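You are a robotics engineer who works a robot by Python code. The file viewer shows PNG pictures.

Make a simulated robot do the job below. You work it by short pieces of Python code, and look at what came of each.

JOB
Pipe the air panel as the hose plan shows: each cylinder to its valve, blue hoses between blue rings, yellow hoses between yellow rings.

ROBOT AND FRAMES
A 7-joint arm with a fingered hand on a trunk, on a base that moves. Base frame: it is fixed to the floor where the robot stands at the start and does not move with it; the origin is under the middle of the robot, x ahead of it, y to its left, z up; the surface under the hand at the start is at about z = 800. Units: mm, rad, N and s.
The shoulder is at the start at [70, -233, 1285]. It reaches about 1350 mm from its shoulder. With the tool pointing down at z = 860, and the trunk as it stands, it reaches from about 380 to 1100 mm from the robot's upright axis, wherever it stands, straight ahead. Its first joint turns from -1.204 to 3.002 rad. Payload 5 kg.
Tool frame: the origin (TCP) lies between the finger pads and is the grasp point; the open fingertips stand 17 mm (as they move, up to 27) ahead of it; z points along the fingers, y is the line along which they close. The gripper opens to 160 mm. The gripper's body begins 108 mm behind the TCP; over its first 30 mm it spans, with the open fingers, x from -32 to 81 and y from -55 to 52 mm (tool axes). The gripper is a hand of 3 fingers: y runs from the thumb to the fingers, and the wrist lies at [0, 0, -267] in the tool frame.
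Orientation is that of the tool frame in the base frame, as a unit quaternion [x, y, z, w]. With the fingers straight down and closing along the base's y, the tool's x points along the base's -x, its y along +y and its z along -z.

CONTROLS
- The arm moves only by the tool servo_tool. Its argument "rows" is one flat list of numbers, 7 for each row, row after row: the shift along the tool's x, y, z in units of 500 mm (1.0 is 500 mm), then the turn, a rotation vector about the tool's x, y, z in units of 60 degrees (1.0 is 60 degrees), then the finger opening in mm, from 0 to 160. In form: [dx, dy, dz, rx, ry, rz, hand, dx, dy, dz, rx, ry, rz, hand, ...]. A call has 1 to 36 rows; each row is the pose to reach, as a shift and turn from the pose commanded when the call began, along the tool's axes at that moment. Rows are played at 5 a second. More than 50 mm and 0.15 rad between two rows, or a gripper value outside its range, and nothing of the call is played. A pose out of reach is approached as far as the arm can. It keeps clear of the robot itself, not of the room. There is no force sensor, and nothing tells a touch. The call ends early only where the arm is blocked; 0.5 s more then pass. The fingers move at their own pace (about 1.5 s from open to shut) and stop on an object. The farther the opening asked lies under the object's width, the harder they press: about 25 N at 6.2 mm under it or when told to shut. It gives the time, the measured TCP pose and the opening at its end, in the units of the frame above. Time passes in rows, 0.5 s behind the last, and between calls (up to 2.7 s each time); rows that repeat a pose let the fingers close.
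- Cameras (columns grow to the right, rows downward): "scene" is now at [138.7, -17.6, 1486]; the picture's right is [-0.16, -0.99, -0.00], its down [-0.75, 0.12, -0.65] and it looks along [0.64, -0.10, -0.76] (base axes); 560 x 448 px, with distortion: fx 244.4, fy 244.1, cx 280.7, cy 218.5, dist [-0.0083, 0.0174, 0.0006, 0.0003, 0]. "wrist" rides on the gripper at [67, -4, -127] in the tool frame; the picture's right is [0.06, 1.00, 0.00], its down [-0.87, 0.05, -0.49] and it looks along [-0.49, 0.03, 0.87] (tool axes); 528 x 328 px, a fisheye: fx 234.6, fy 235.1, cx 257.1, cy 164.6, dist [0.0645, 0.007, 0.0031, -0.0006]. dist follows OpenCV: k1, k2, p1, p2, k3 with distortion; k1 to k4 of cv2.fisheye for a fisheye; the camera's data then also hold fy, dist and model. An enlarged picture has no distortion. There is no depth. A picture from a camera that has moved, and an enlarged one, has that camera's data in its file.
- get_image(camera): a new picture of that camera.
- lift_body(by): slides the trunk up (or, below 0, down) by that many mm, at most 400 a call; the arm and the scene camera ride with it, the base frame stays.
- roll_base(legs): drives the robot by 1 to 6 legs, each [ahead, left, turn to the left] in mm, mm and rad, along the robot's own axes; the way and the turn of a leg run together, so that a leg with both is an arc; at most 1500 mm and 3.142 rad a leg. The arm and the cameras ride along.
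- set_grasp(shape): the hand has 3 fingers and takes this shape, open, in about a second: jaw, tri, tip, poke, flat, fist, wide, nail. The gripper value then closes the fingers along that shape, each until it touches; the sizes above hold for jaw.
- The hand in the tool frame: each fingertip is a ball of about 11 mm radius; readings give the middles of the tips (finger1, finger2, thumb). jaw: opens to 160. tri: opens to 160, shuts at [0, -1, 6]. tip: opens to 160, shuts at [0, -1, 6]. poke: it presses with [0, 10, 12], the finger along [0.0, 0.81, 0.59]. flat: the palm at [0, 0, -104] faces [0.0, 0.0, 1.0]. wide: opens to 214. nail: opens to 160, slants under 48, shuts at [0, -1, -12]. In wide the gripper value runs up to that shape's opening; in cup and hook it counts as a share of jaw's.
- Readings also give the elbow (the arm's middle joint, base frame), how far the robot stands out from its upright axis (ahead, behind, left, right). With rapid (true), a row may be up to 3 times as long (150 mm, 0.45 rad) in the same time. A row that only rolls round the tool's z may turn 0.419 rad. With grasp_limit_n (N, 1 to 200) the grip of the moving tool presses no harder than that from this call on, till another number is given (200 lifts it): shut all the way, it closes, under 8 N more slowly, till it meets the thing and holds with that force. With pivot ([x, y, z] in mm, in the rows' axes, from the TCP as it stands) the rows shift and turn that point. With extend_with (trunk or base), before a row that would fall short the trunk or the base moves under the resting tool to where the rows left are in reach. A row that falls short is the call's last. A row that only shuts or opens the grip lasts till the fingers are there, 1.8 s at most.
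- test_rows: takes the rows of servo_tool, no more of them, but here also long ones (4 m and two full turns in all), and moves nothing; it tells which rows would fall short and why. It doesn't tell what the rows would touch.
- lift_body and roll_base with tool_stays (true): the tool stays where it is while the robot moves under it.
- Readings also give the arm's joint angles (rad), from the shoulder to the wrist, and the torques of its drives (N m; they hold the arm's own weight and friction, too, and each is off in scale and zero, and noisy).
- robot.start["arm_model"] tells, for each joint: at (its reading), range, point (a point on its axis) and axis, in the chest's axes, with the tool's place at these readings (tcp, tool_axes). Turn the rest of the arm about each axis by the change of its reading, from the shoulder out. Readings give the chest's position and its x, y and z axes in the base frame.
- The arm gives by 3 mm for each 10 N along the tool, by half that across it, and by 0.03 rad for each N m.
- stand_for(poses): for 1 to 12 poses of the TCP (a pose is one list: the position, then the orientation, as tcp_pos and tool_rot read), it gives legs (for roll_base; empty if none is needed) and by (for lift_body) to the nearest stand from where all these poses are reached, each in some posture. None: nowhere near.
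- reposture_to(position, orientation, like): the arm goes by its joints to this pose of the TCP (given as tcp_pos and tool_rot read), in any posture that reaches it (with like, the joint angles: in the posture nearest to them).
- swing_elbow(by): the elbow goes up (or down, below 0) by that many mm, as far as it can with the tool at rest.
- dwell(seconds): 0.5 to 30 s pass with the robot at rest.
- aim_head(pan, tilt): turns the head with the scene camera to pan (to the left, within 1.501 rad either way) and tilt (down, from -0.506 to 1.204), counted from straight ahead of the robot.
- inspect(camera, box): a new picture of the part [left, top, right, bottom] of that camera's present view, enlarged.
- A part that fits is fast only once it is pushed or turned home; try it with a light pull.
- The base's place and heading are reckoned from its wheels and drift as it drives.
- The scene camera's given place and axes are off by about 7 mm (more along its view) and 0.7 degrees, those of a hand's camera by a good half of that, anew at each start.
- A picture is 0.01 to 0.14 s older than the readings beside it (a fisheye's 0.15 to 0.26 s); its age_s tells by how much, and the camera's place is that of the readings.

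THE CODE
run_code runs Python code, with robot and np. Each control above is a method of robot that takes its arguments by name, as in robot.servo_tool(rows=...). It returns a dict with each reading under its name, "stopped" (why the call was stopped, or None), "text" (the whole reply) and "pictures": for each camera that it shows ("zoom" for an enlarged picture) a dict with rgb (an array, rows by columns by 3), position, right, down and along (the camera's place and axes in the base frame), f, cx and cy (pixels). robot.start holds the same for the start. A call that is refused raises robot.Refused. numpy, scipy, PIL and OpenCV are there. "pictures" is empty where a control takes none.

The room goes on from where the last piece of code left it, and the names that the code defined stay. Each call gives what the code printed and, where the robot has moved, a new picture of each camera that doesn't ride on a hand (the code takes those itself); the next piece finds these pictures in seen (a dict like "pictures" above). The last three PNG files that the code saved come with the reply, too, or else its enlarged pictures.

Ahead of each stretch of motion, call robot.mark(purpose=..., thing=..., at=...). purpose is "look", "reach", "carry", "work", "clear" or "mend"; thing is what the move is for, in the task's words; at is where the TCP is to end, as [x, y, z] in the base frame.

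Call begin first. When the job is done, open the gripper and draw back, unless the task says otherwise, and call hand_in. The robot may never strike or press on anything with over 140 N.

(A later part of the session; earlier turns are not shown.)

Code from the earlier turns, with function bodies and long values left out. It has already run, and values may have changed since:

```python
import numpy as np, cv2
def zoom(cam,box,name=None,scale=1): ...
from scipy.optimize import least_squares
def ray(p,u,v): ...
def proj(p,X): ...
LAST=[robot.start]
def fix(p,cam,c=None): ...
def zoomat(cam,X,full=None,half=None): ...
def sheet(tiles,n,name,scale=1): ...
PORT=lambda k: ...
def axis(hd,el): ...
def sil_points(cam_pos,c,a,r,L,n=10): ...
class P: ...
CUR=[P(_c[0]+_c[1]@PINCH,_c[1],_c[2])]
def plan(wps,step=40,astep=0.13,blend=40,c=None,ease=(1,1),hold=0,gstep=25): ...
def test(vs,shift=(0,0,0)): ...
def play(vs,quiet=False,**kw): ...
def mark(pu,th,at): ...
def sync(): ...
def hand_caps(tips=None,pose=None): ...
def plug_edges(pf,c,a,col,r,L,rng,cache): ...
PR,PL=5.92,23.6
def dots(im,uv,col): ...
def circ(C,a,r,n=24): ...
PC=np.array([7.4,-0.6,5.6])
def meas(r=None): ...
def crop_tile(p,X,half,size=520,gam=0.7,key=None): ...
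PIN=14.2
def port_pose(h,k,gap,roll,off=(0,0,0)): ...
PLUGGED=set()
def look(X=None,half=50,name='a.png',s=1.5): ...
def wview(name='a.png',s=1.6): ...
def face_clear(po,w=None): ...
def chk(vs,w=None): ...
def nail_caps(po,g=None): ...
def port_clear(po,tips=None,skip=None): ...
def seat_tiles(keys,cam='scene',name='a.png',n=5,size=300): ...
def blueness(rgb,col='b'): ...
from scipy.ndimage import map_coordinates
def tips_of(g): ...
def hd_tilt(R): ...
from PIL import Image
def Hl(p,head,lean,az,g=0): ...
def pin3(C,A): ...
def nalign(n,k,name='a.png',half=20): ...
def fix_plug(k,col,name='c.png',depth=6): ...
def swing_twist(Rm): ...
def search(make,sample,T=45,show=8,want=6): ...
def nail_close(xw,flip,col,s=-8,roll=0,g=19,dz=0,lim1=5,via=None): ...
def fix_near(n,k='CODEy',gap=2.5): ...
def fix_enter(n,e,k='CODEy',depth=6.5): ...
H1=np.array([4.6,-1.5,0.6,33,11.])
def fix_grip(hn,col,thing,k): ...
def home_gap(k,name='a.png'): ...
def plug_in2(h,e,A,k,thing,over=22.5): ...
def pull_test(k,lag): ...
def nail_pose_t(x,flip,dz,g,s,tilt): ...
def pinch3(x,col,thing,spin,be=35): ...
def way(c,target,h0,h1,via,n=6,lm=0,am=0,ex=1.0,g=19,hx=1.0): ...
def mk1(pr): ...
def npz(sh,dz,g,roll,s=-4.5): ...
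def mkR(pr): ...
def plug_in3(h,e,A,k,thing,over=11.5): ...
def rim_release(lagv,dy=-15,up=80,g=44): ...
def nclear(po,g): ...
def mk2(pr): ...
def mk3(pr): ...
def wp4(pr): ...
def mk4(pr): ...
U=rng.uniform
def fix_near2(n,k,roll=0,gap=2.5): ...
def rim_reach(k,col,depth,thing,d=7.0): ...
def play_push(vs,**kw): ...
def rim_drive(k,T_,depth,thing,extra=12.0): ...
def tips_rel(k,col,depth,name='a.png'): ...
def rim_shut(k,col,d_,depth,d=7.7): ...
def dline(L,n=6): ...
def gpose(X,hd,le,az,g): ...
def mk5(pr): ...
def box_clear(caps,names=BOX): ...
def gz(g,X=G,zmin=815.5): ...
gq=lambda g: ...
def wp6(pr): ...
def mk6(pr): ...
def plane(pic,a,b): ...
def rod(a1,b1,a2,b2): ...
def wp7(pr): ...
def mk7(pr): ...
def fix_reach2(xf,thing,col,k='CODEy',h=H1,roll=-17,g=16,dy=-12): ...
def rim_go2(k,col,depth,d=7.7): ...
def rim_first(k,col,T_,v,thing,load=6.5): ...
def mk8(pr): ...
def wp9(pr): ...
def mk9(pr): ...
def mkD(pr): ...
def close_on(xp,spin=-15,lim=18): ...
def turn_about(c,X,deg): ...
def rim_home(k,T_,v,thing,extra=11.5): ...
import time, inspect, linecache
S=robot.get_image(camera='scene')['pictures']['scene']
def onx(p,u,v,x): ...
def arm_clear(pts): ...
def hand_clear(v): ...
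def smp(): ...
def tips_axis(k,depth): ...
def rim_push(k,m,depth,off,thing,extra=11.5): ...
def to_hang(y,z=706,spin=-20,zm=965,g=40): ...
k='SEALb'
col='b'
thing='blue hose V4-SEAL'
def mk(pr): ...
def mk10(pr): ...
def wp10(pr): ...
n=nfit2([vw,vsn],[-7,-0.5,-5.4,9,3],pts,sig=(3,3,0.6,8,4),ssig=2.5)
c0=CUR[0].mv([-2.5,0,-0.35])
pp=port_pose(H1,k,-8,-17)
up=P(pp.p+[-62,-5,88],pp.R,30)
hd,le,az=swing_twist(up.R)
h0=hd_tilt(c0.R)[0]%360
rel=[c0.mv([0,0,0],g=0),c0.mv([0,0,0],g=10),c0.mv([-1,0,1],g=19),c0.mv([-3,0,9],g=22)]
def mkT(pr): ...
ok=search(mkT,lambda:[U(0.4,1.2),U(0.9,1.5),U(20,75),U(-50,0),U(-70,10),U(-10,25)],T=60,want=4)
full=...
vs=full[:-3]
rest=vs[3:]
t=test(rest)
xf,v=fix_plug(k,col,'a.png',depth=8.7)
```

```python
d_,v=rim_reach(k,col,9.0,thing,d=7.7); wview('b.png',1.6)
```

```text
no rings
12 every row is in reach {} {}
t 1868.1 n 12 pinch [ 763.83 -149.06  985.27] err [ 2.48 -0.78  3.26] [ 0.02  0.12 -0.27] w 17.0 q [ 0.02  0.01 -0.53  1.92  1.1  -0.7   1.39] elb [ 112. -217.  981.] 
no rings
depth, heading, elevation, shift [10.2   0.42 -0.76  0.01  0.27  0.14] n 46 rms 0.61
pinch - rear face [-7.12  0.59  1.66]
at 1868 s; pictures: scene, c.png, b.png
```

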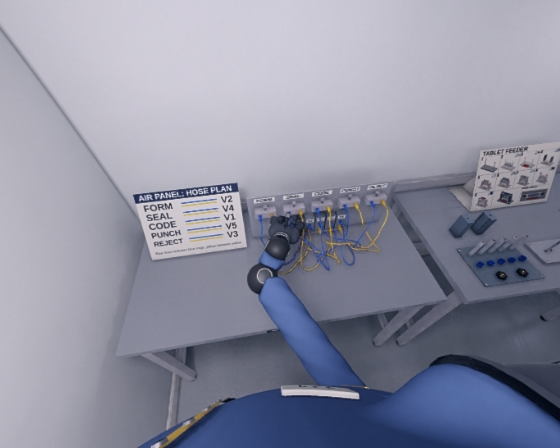

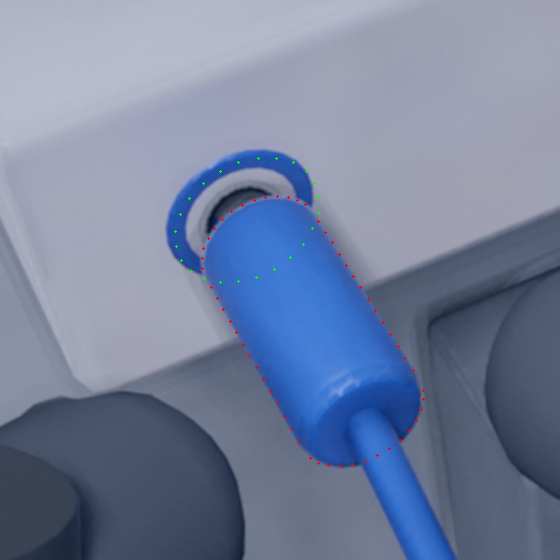

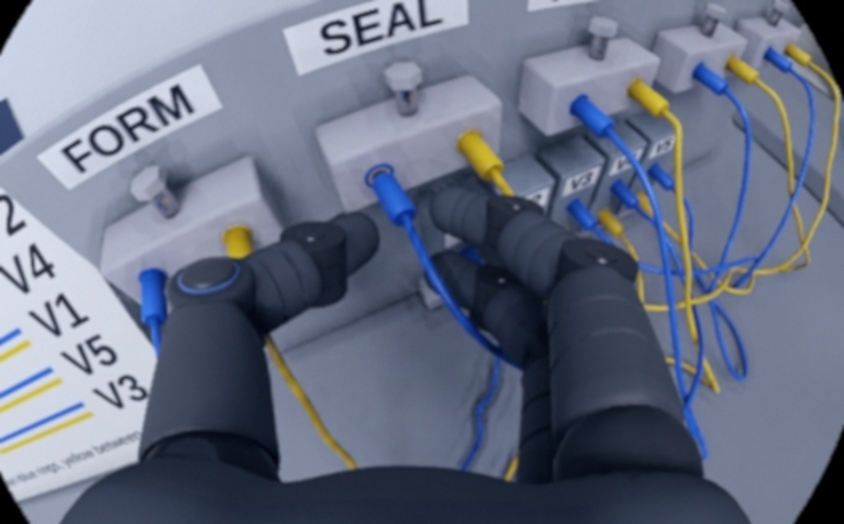

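```python
def ring_fix(k,col,depth,name='a.png'):
    """the port and its plug in the axes of the hand's readings, from the ring's outer edge and the plug's outline"""
    X0=PORT(k); z=fix(zoomat('wrist',X0-[PL/2+PIN-depth,0,0],half=40),'wrist'); z['caps']=hand_caps(); b=blueness(z['rgb'],col)
    u=z['position']-X0; u[0]=0; u/=np.linalg.norm(u); w=np.cross([1,0,0],u); E=[]
    for a_ in np.radians(np.linspace(-95,95,25)):
        dv=np.cos(a_)*u+np.sin(a_)*w; rs=np.arange(10.5,4.0,-0.05); uv=proj(z,X0+rs[:,None]*dv); val=map_coordinates(b,[uv[:,1],uv[:,0]],order=1)
        th=0.5*(val[:10].mean()+val.max()); i=np.argmax(val>th)
        if 3<i and val.max()-val[:10].mean()>0.15: E.append(uv[i])
    E=np.array(E); cache={'dark':45}
    def mk(v): A=axis(v[1],v[2]); return X0+v[3:6]-A*(PL/2+PIN-v[0]),A
    def rr(v):
        X=X0+v[3:6]; out=[]
        for q in E:
            o,d=ray(z,*q); Pq=o+d*(X[0]-o[0])/d[0]; out.append(np.linalg.norm(Pq-X)-7.35)
        return np.array(out)
    v=np.array([depth,0,0,0,0,0.]); v[3:]=least_squares(lambda s:np.r_[rr(np.r_[0,0,0,s])/0.08,s/1.3],np.zeros(3),loss='soft_l1').x
    for rg in(3,2,1.5,1):
        q,N,ok_,s=plug_edges(z,*mk(v),col,PR,PL,rg,cache)
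        f=lambda v:np.r_[(((proj(z,sil_points(z['position'],*mk(v),PR,PL))-q)*N).sum(1)/(0.25*s))[ok_],rr(v)/0.08,(v-[depth,0,0,0,0,0])/[3,3,3,1.3,1.3,1.3]]
        so=least_squares(f,v,loss='soft_l1',f_scale=1.5); v=so.x
    C,A=mk(v); im,T=crop_tile(z,C+A*7,26,size=560,key='f'); dots(im,T(sil_points(z['position'],C,A,PR,PL)),(255,0,0)); dots(im,T(circ(X0+v[3:6],np.array([1.,0,0]),7.35,24)),(0,255,0)); Image.fromarray(im).save(name)
    print('depth, heading, elevation, shift',v,'n',ok_.sum(),len(E),'rms %.2f'%np.sqrt(np.mean(so.fun**2))); return v
v=ring_fix(k,col,9.0); p,Rm=meas(); d_=(p+Rm@PC)-(PORT(k)+v[3:6]-[PL+PIN-v[0],0,0]); print('pinch - rear point on the axis',d_)
```

```text
depth, heading, elevation, shift [ 9.03  0.41 -1.61  0.32  0.49  0.83] n 46 25 rms 0.70
pinch - rear point on the axis [-6.26  0.17  1.33]
at 1868 s; pictures: a.png
```

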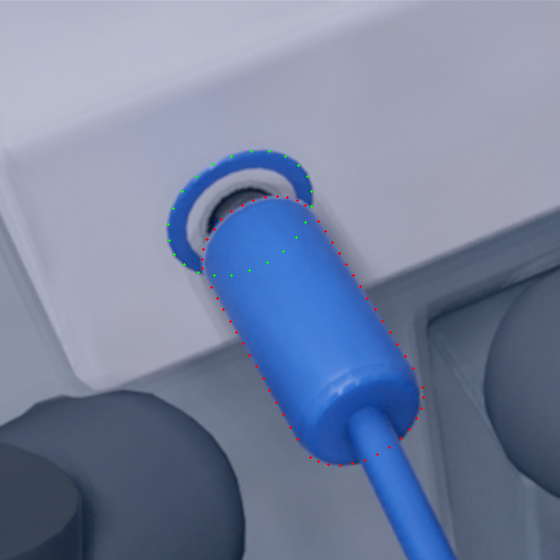

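```python
g=CUR[0].mv([-7.4-d_[0],0.8*(-0.3-d_[1]),0.8*(-1.4-d_[2])])
play([g.mv([0,0,0],g=9),g.mv([0,0,0],g=4),g.mv([0,0,0],g=0),g.mv([0,0,0],g=0)],grasp_limit_n=60,quiet=True); print(LAST[0]['gripper_width'],LAST[0]['fingertips'])
v=ring_fix(k,col,9.0); p,Rm=meas(); T2=[p+Rm@np.array(t_)-(PORT(k)+v[3:6]-[PL+PIN-v[0],0,0]) for t_ in LAST[0]['fingertips']]; m=(T2[0]+T2[2])/2; print(T2[0],T2[2],'mid from the axis',m)
```

```text
2.0 [[15.4, 8.5, 4.9], [-15.4, 5.3, 4.4], [0.0, -9.7, 2.7]]
depth, heading, elevation, shift [ 9.02  1.57 -1.08  0.56  0.95  0.15] n 33 25 rms 0.85
[ -8.46 -10.8    4.95] [-8.1  11.22 -4.44] mid from the axis [-8.28  0.21  0.25]
at 1870 s; pictures: scene, a.png
```

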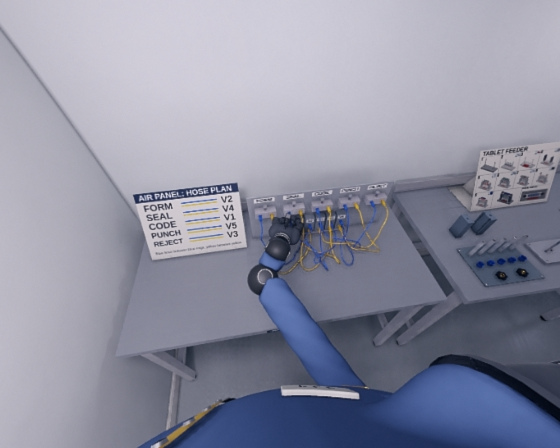

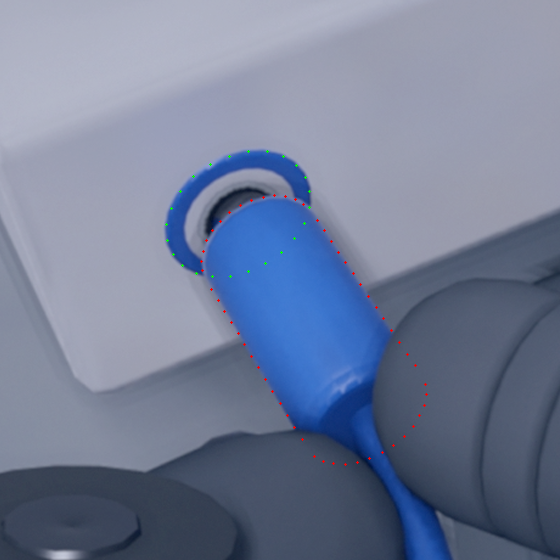

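```python
print(rim_push(k,m,9.0,[0,0.4,0],thing,extra=11.5))
```

```text
None 0.1 [[14.9, 10.6, 5.7], [-14.6, 6.4, 5.9], [-0.5, -6.8, 3.6]] err [-4.32  0.93  3.36]
no rings
grey [0.0, 0.0, 0.0] lag [ 4.32 -0.93 -3.36]
0.0
at 1872 s; pictures: scene, a.png
```

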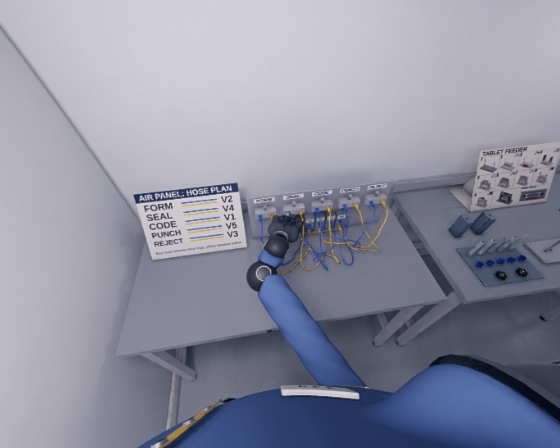

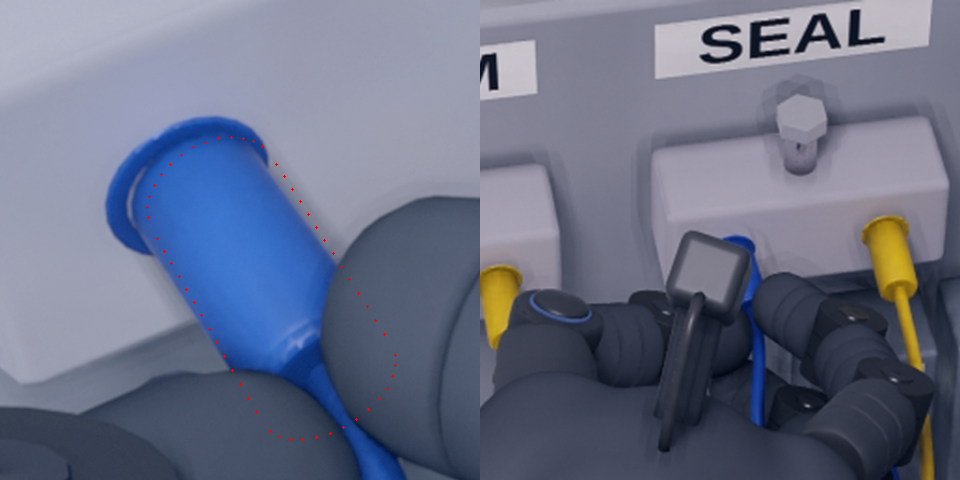

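```python
c=CUR[0]
play_push([c.mv(d,g=0) for d in([-1,1.0,-0.2],[-1,2.2,-0.5],[1,2.4,-0.5],[3,2.4,-0.5],[3,2.4,-0.5])]); print(home_gap(k))
```

```text
None 0.1 [[15.5, 11.9, 6.3], [-14.6, 6.4, 5.9], [0.1, -6.2, 2.4]] err [-6.24 -0.61  4.75]
no rings
grey [0.0, 0.0, 0.0] lag [ 6.24  0.61 -4.75]
0.0
at 1873 s; pictures: scene, a.png
```

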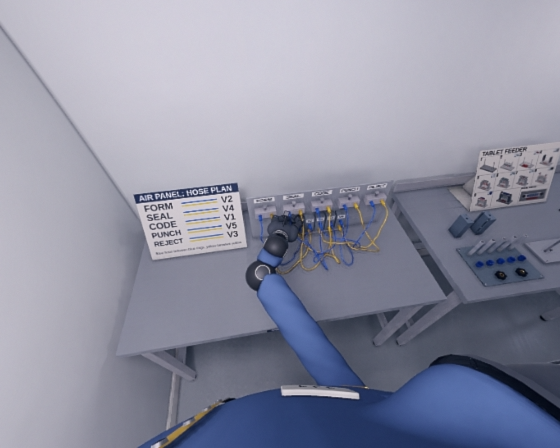

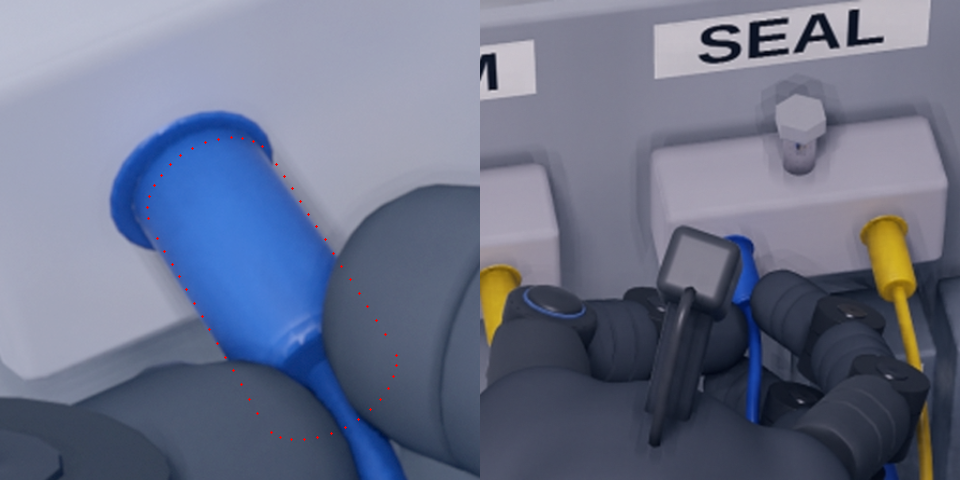

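```python
c=CUR[0]; play_push([c.mv(d,g=0) for d in([-5,-0.5,0.3],[-10,-1,0.6],[-14,-1,0.8],[-16,-1,0.8],[-16,-1,0.8])]); print(home_gap(k))
```

```text
None 0.1 [[15.3, 8.2, 5.6], [-14.8, 4.9, 5.8], [0.4, -10.0, 3.8]] err [ 2.55 -2.15  2.65]
no rings
grey [0.0, 0.0, 0.0] lag [-2.55  2.15 -2.65]
0.0
at 1874 s; pictures: scene, a.png
```

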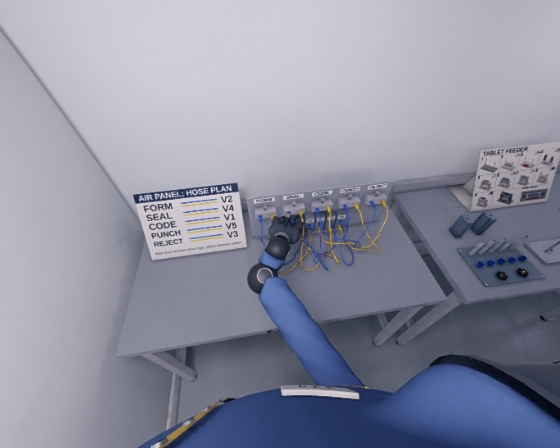

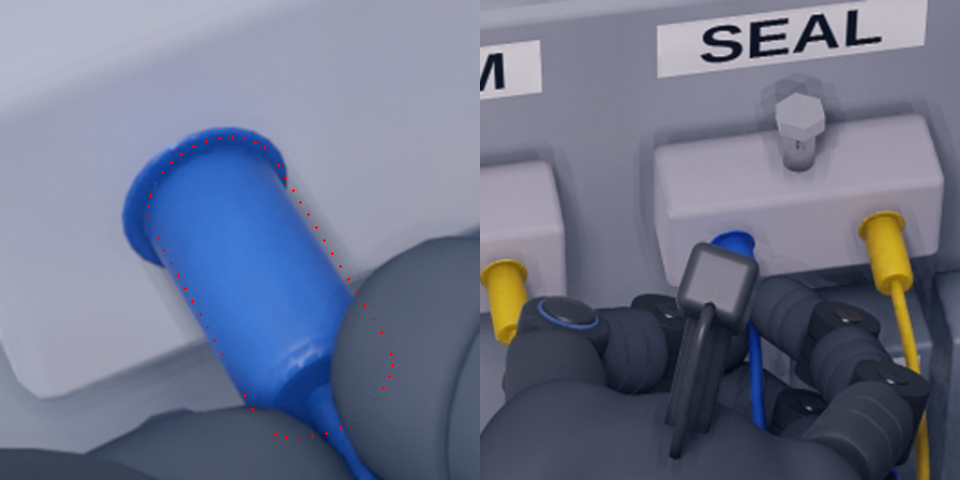

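```python
PLUGGED.add(k); print(len(PLUGGED))
rel=rim_release([0,0,0],dy=-10,up=70,g=40)[1:]; t=test(rel); print(t,[port_clear(v,tips_of(v.g),skip=k) for v in rel]); assert t.startswith('every')
mark('clear',thing,rel[-1]); play(rel,grasp_limit_n=40); wview('b.png',1.8); print(home_gap(k))
```

```text
20
every row is in reach [{}, {}, {}, {}, {}, {}, {}]
t 1876.5 n 7 pinch [ 716.33 -158.38 1054.57] err [ 3.14 -1.69  4.12] [ 0.12  0.16 -0.3 ] w 39.6 q [-0.03 -0.05 -0.51  2.12  1.22 -0.72  1.14] elb [  86. -185.  982.] 
no rings
grey [0.0, 0.0, 0.0] lag [-3.14  1.69 -4.12]
0.0
at 1876 s; pictures: scene, b.png, a.png
```

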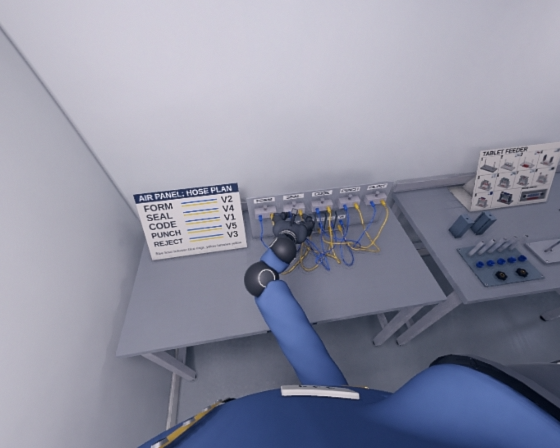

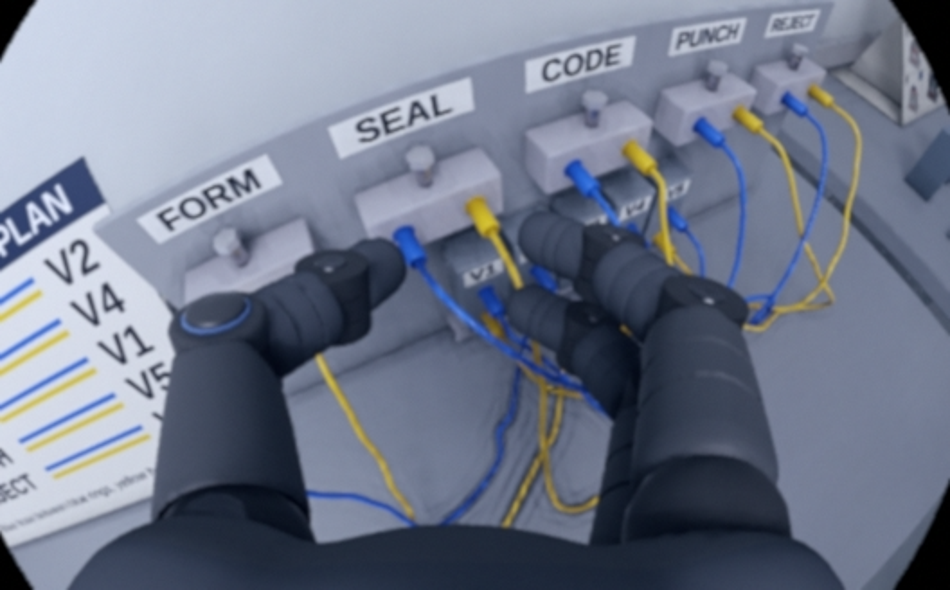

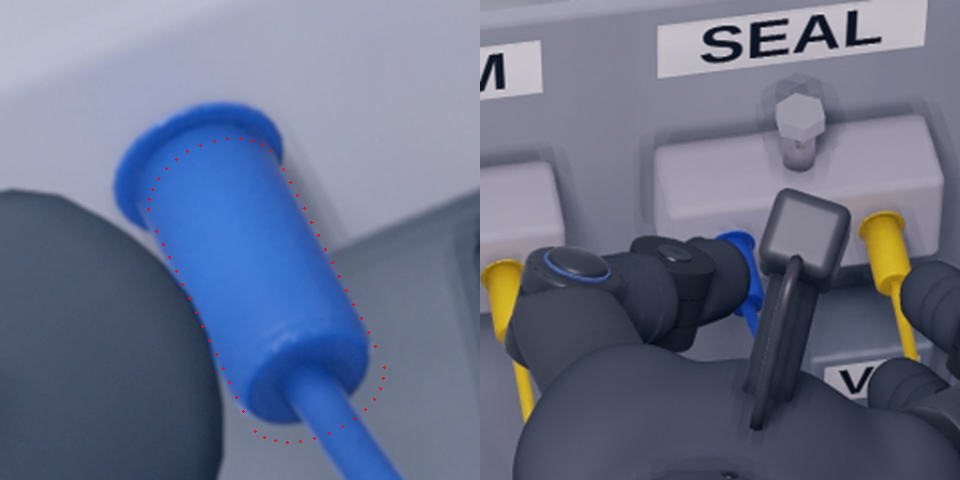

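```python
sync()
def mk(pr):
    l1,a1,h1,l2,a2,h2,x2,y2,z2=pr
    return [plan([Hl([630,-270,1060],h1,l1,a1,90),Hl([x2,y2,z2],h2,l2,a2,160)],astep=0.14,hold=1)]
ok=search(mk,lambda:np.array([U(42,58),U(-10,20),U(-25,5),U(42,58),U(10,40),U(-5,30),U(500,540),U(-470,-420),U(1010,1060)]),T=40,want=3)
vs=mk(ok[0])[0]; assert chk(vs)
mark('clear','air panel',vs[-1]); play(vs,grasp_limit_n=40)
seat_tiles([c_+s_ for c_ in('FORM','SEAL','CODE','PUNCH','REJECT') for s_ in 'by'],name='a.png')
seat_tiles(['V%d'%i+s_ for s_ in 'by' for i in range(1,6)],name='b.png')
look(np.array([720,-285,900.]),72,'c.png',2.2)
```

```text
(99, (99, ''), [12], array([  46.08,    2.06,   -8.54,   56.62,   32.69,   26.37,  520.4 , -446.32, 1030.42]))
(99, (99, ''), [12], array([  45.77,    0.01,  -13.33,   54.58,   37.19,   17.89,  502.21, -446.82, 1033.45]))
(99, (99, ''), [13], array([  54.9 ,   -7.12,   -7.66,   47.69,   26.06,    5.98,  508.67, -460.84, 1015.57]))
(6, (6, 'joint 5, 7 at its end '), [12], array([  48.07,   14.9 ,   -7.73,   46.77,   37.21,    7.82,  517.87, -430.72, 1030.63]))
(4, (4, "the arm can't take tha"), [13], array([  44.69,   14.65,  -22.09,   46.64,   16.69,   14.76,  524.15, -456.51, 1018.94]))
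5 tried
n 12 face 69 edge 193 wrist 265 q [-0.23  0.24  0.87  2.13 -1.61 -0.29  2.35] every row is in reach
t 1883.0 n 12 pinch [ 520.14 -446.48 1027.81] err [-0.26 -0.16 -2.61] [ 0.26 -0.23  0.21] w 159.6 q [-0.5   0.51  0.64  2.17 -1.14 -0.16  2.41] elb [-135. -530. 1105.]
at 1883 s; pictures: scene, a.png, b.png, c.png
```

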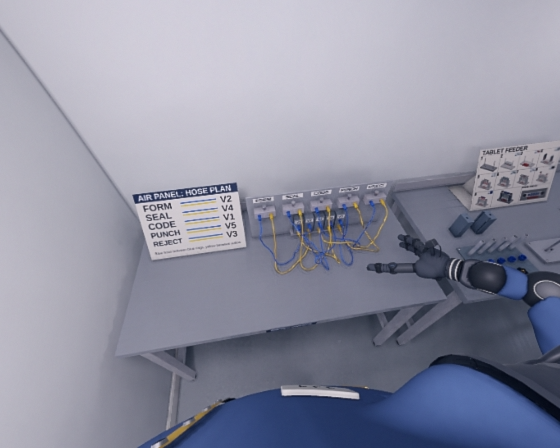

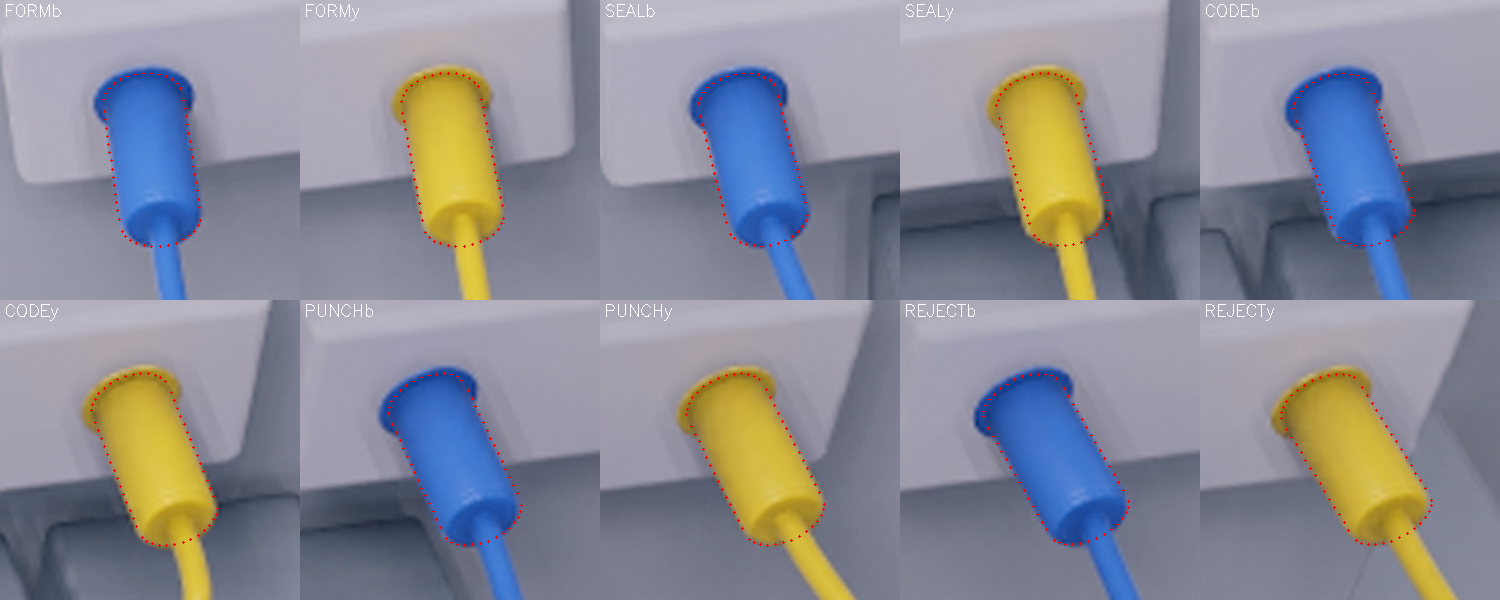

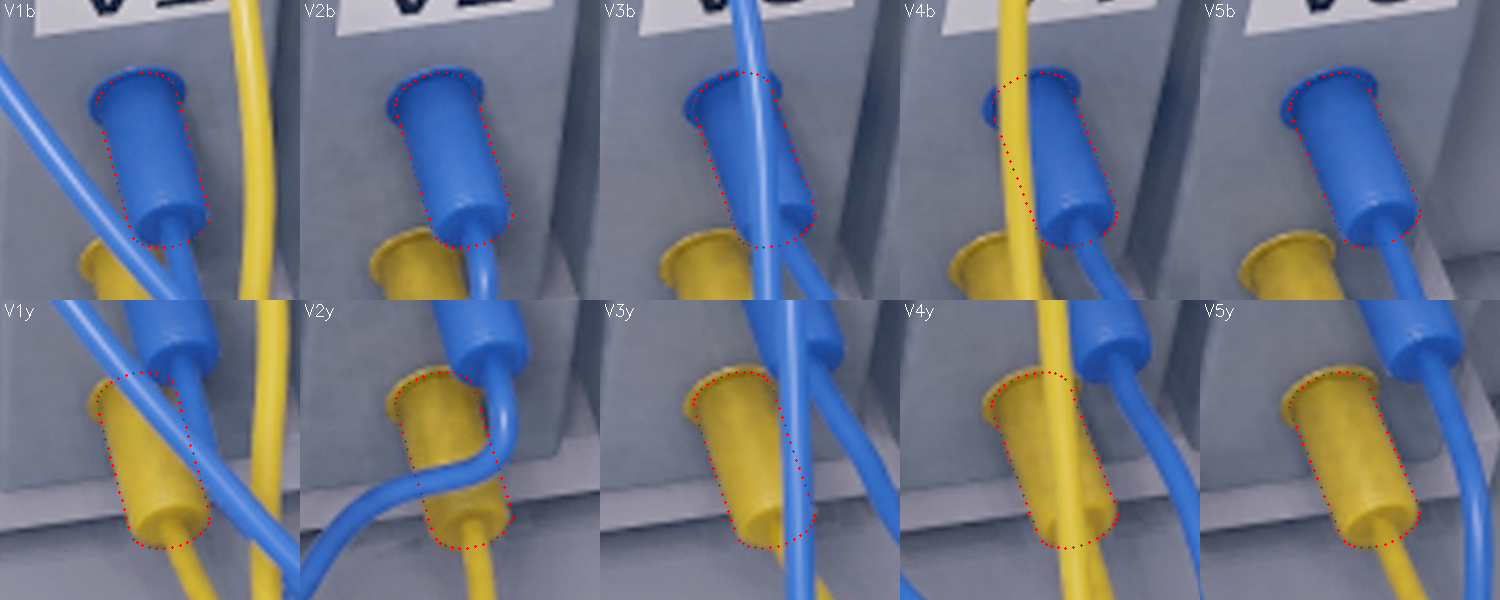

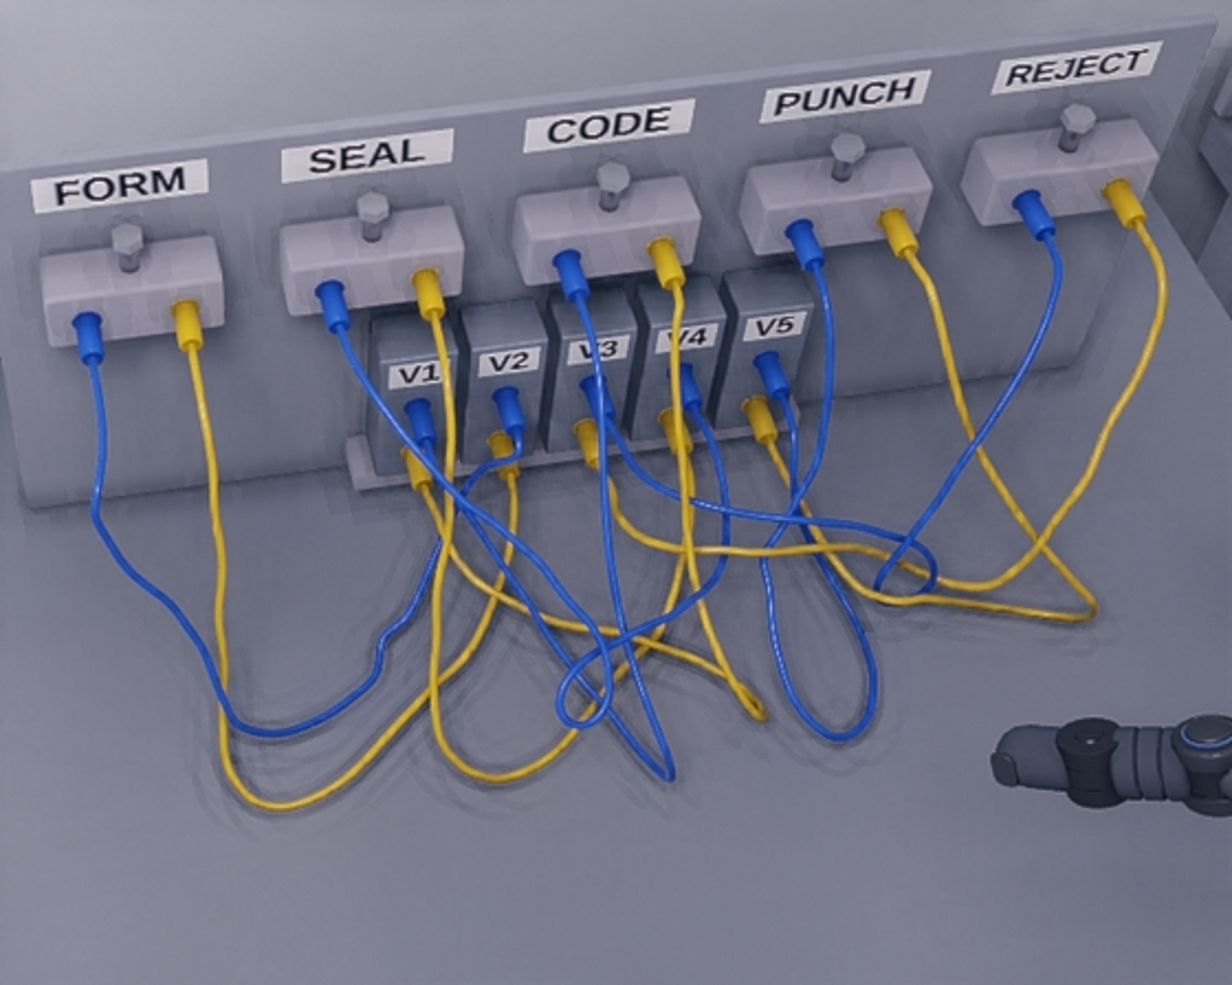

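```python
z1=zoom('scene',[125,175,255,270])['rgb']; z2=zoom('scene',[430,130,560,290])['rgb']
S0=robot.start['pictures']['scene']['rgb']; S1=robot.get_image(camera='scene')['pictures']['scene']['rgb']
sheet([cv2.resize(S0,(840,672),interpolation=cv2.INTER_CUBIC),cv2.resize(S1,(840,672),interpolation=cv2.INTER_CUBIC)],2,'a.png')
Image.fromarray(z1).save('b.png')
seat_tiles([c_+s_ for c_ in('FORM','SEAL','CODE','PUNCH','REJECT') for s_ in 'by']+['V%d'%i+s_ for s_ in 'by' for i in range(1,6)],cam='wrist',name='c.png',size=260)
print(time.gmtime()[3:5],LAST[0]['gripper_width'])
```

```text
(11, 33) 159.6
at 1883 s; pictures: a.png, b.png, c.png
```

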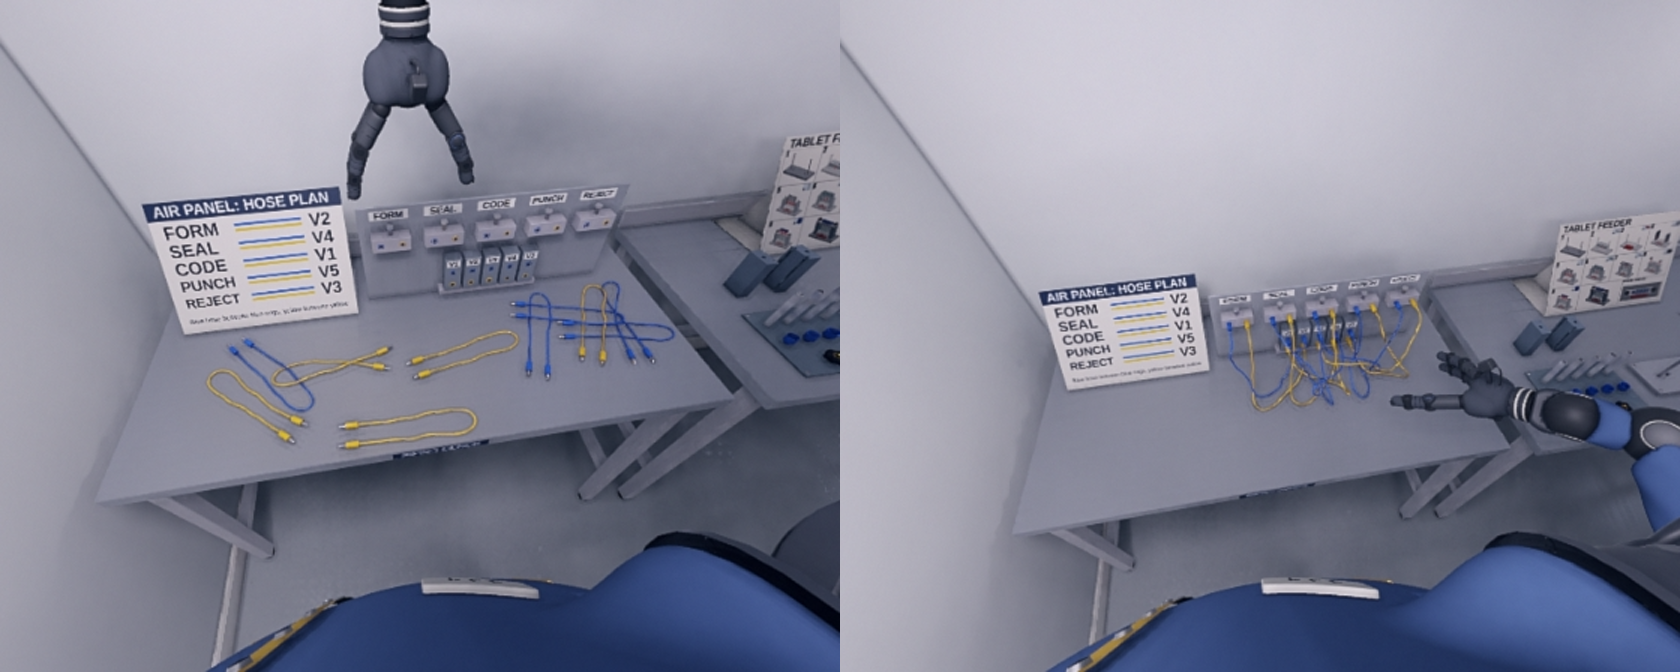

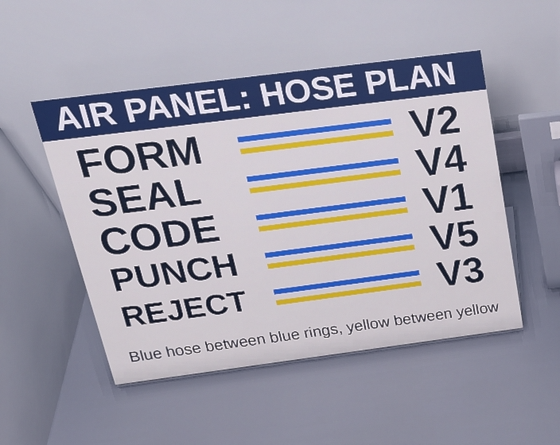

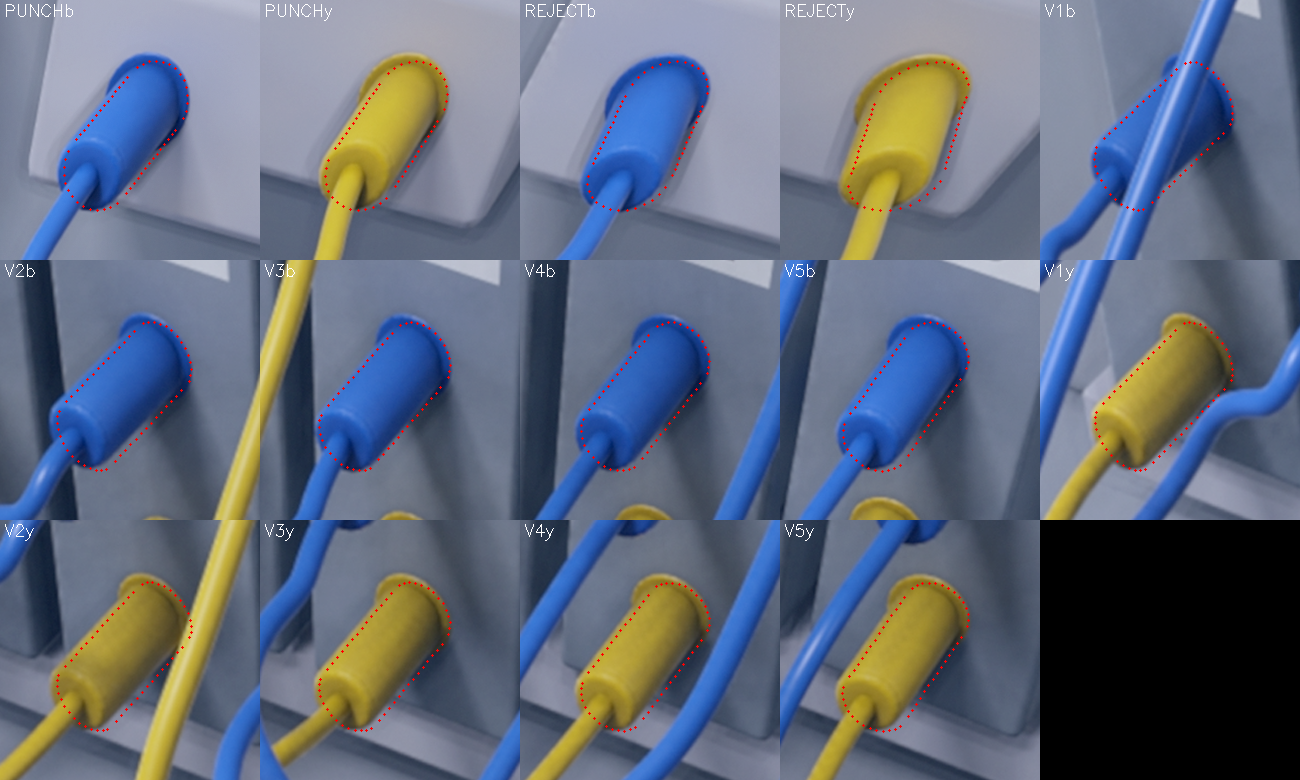

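Request:
hand_in()

```text
Handed in.
```

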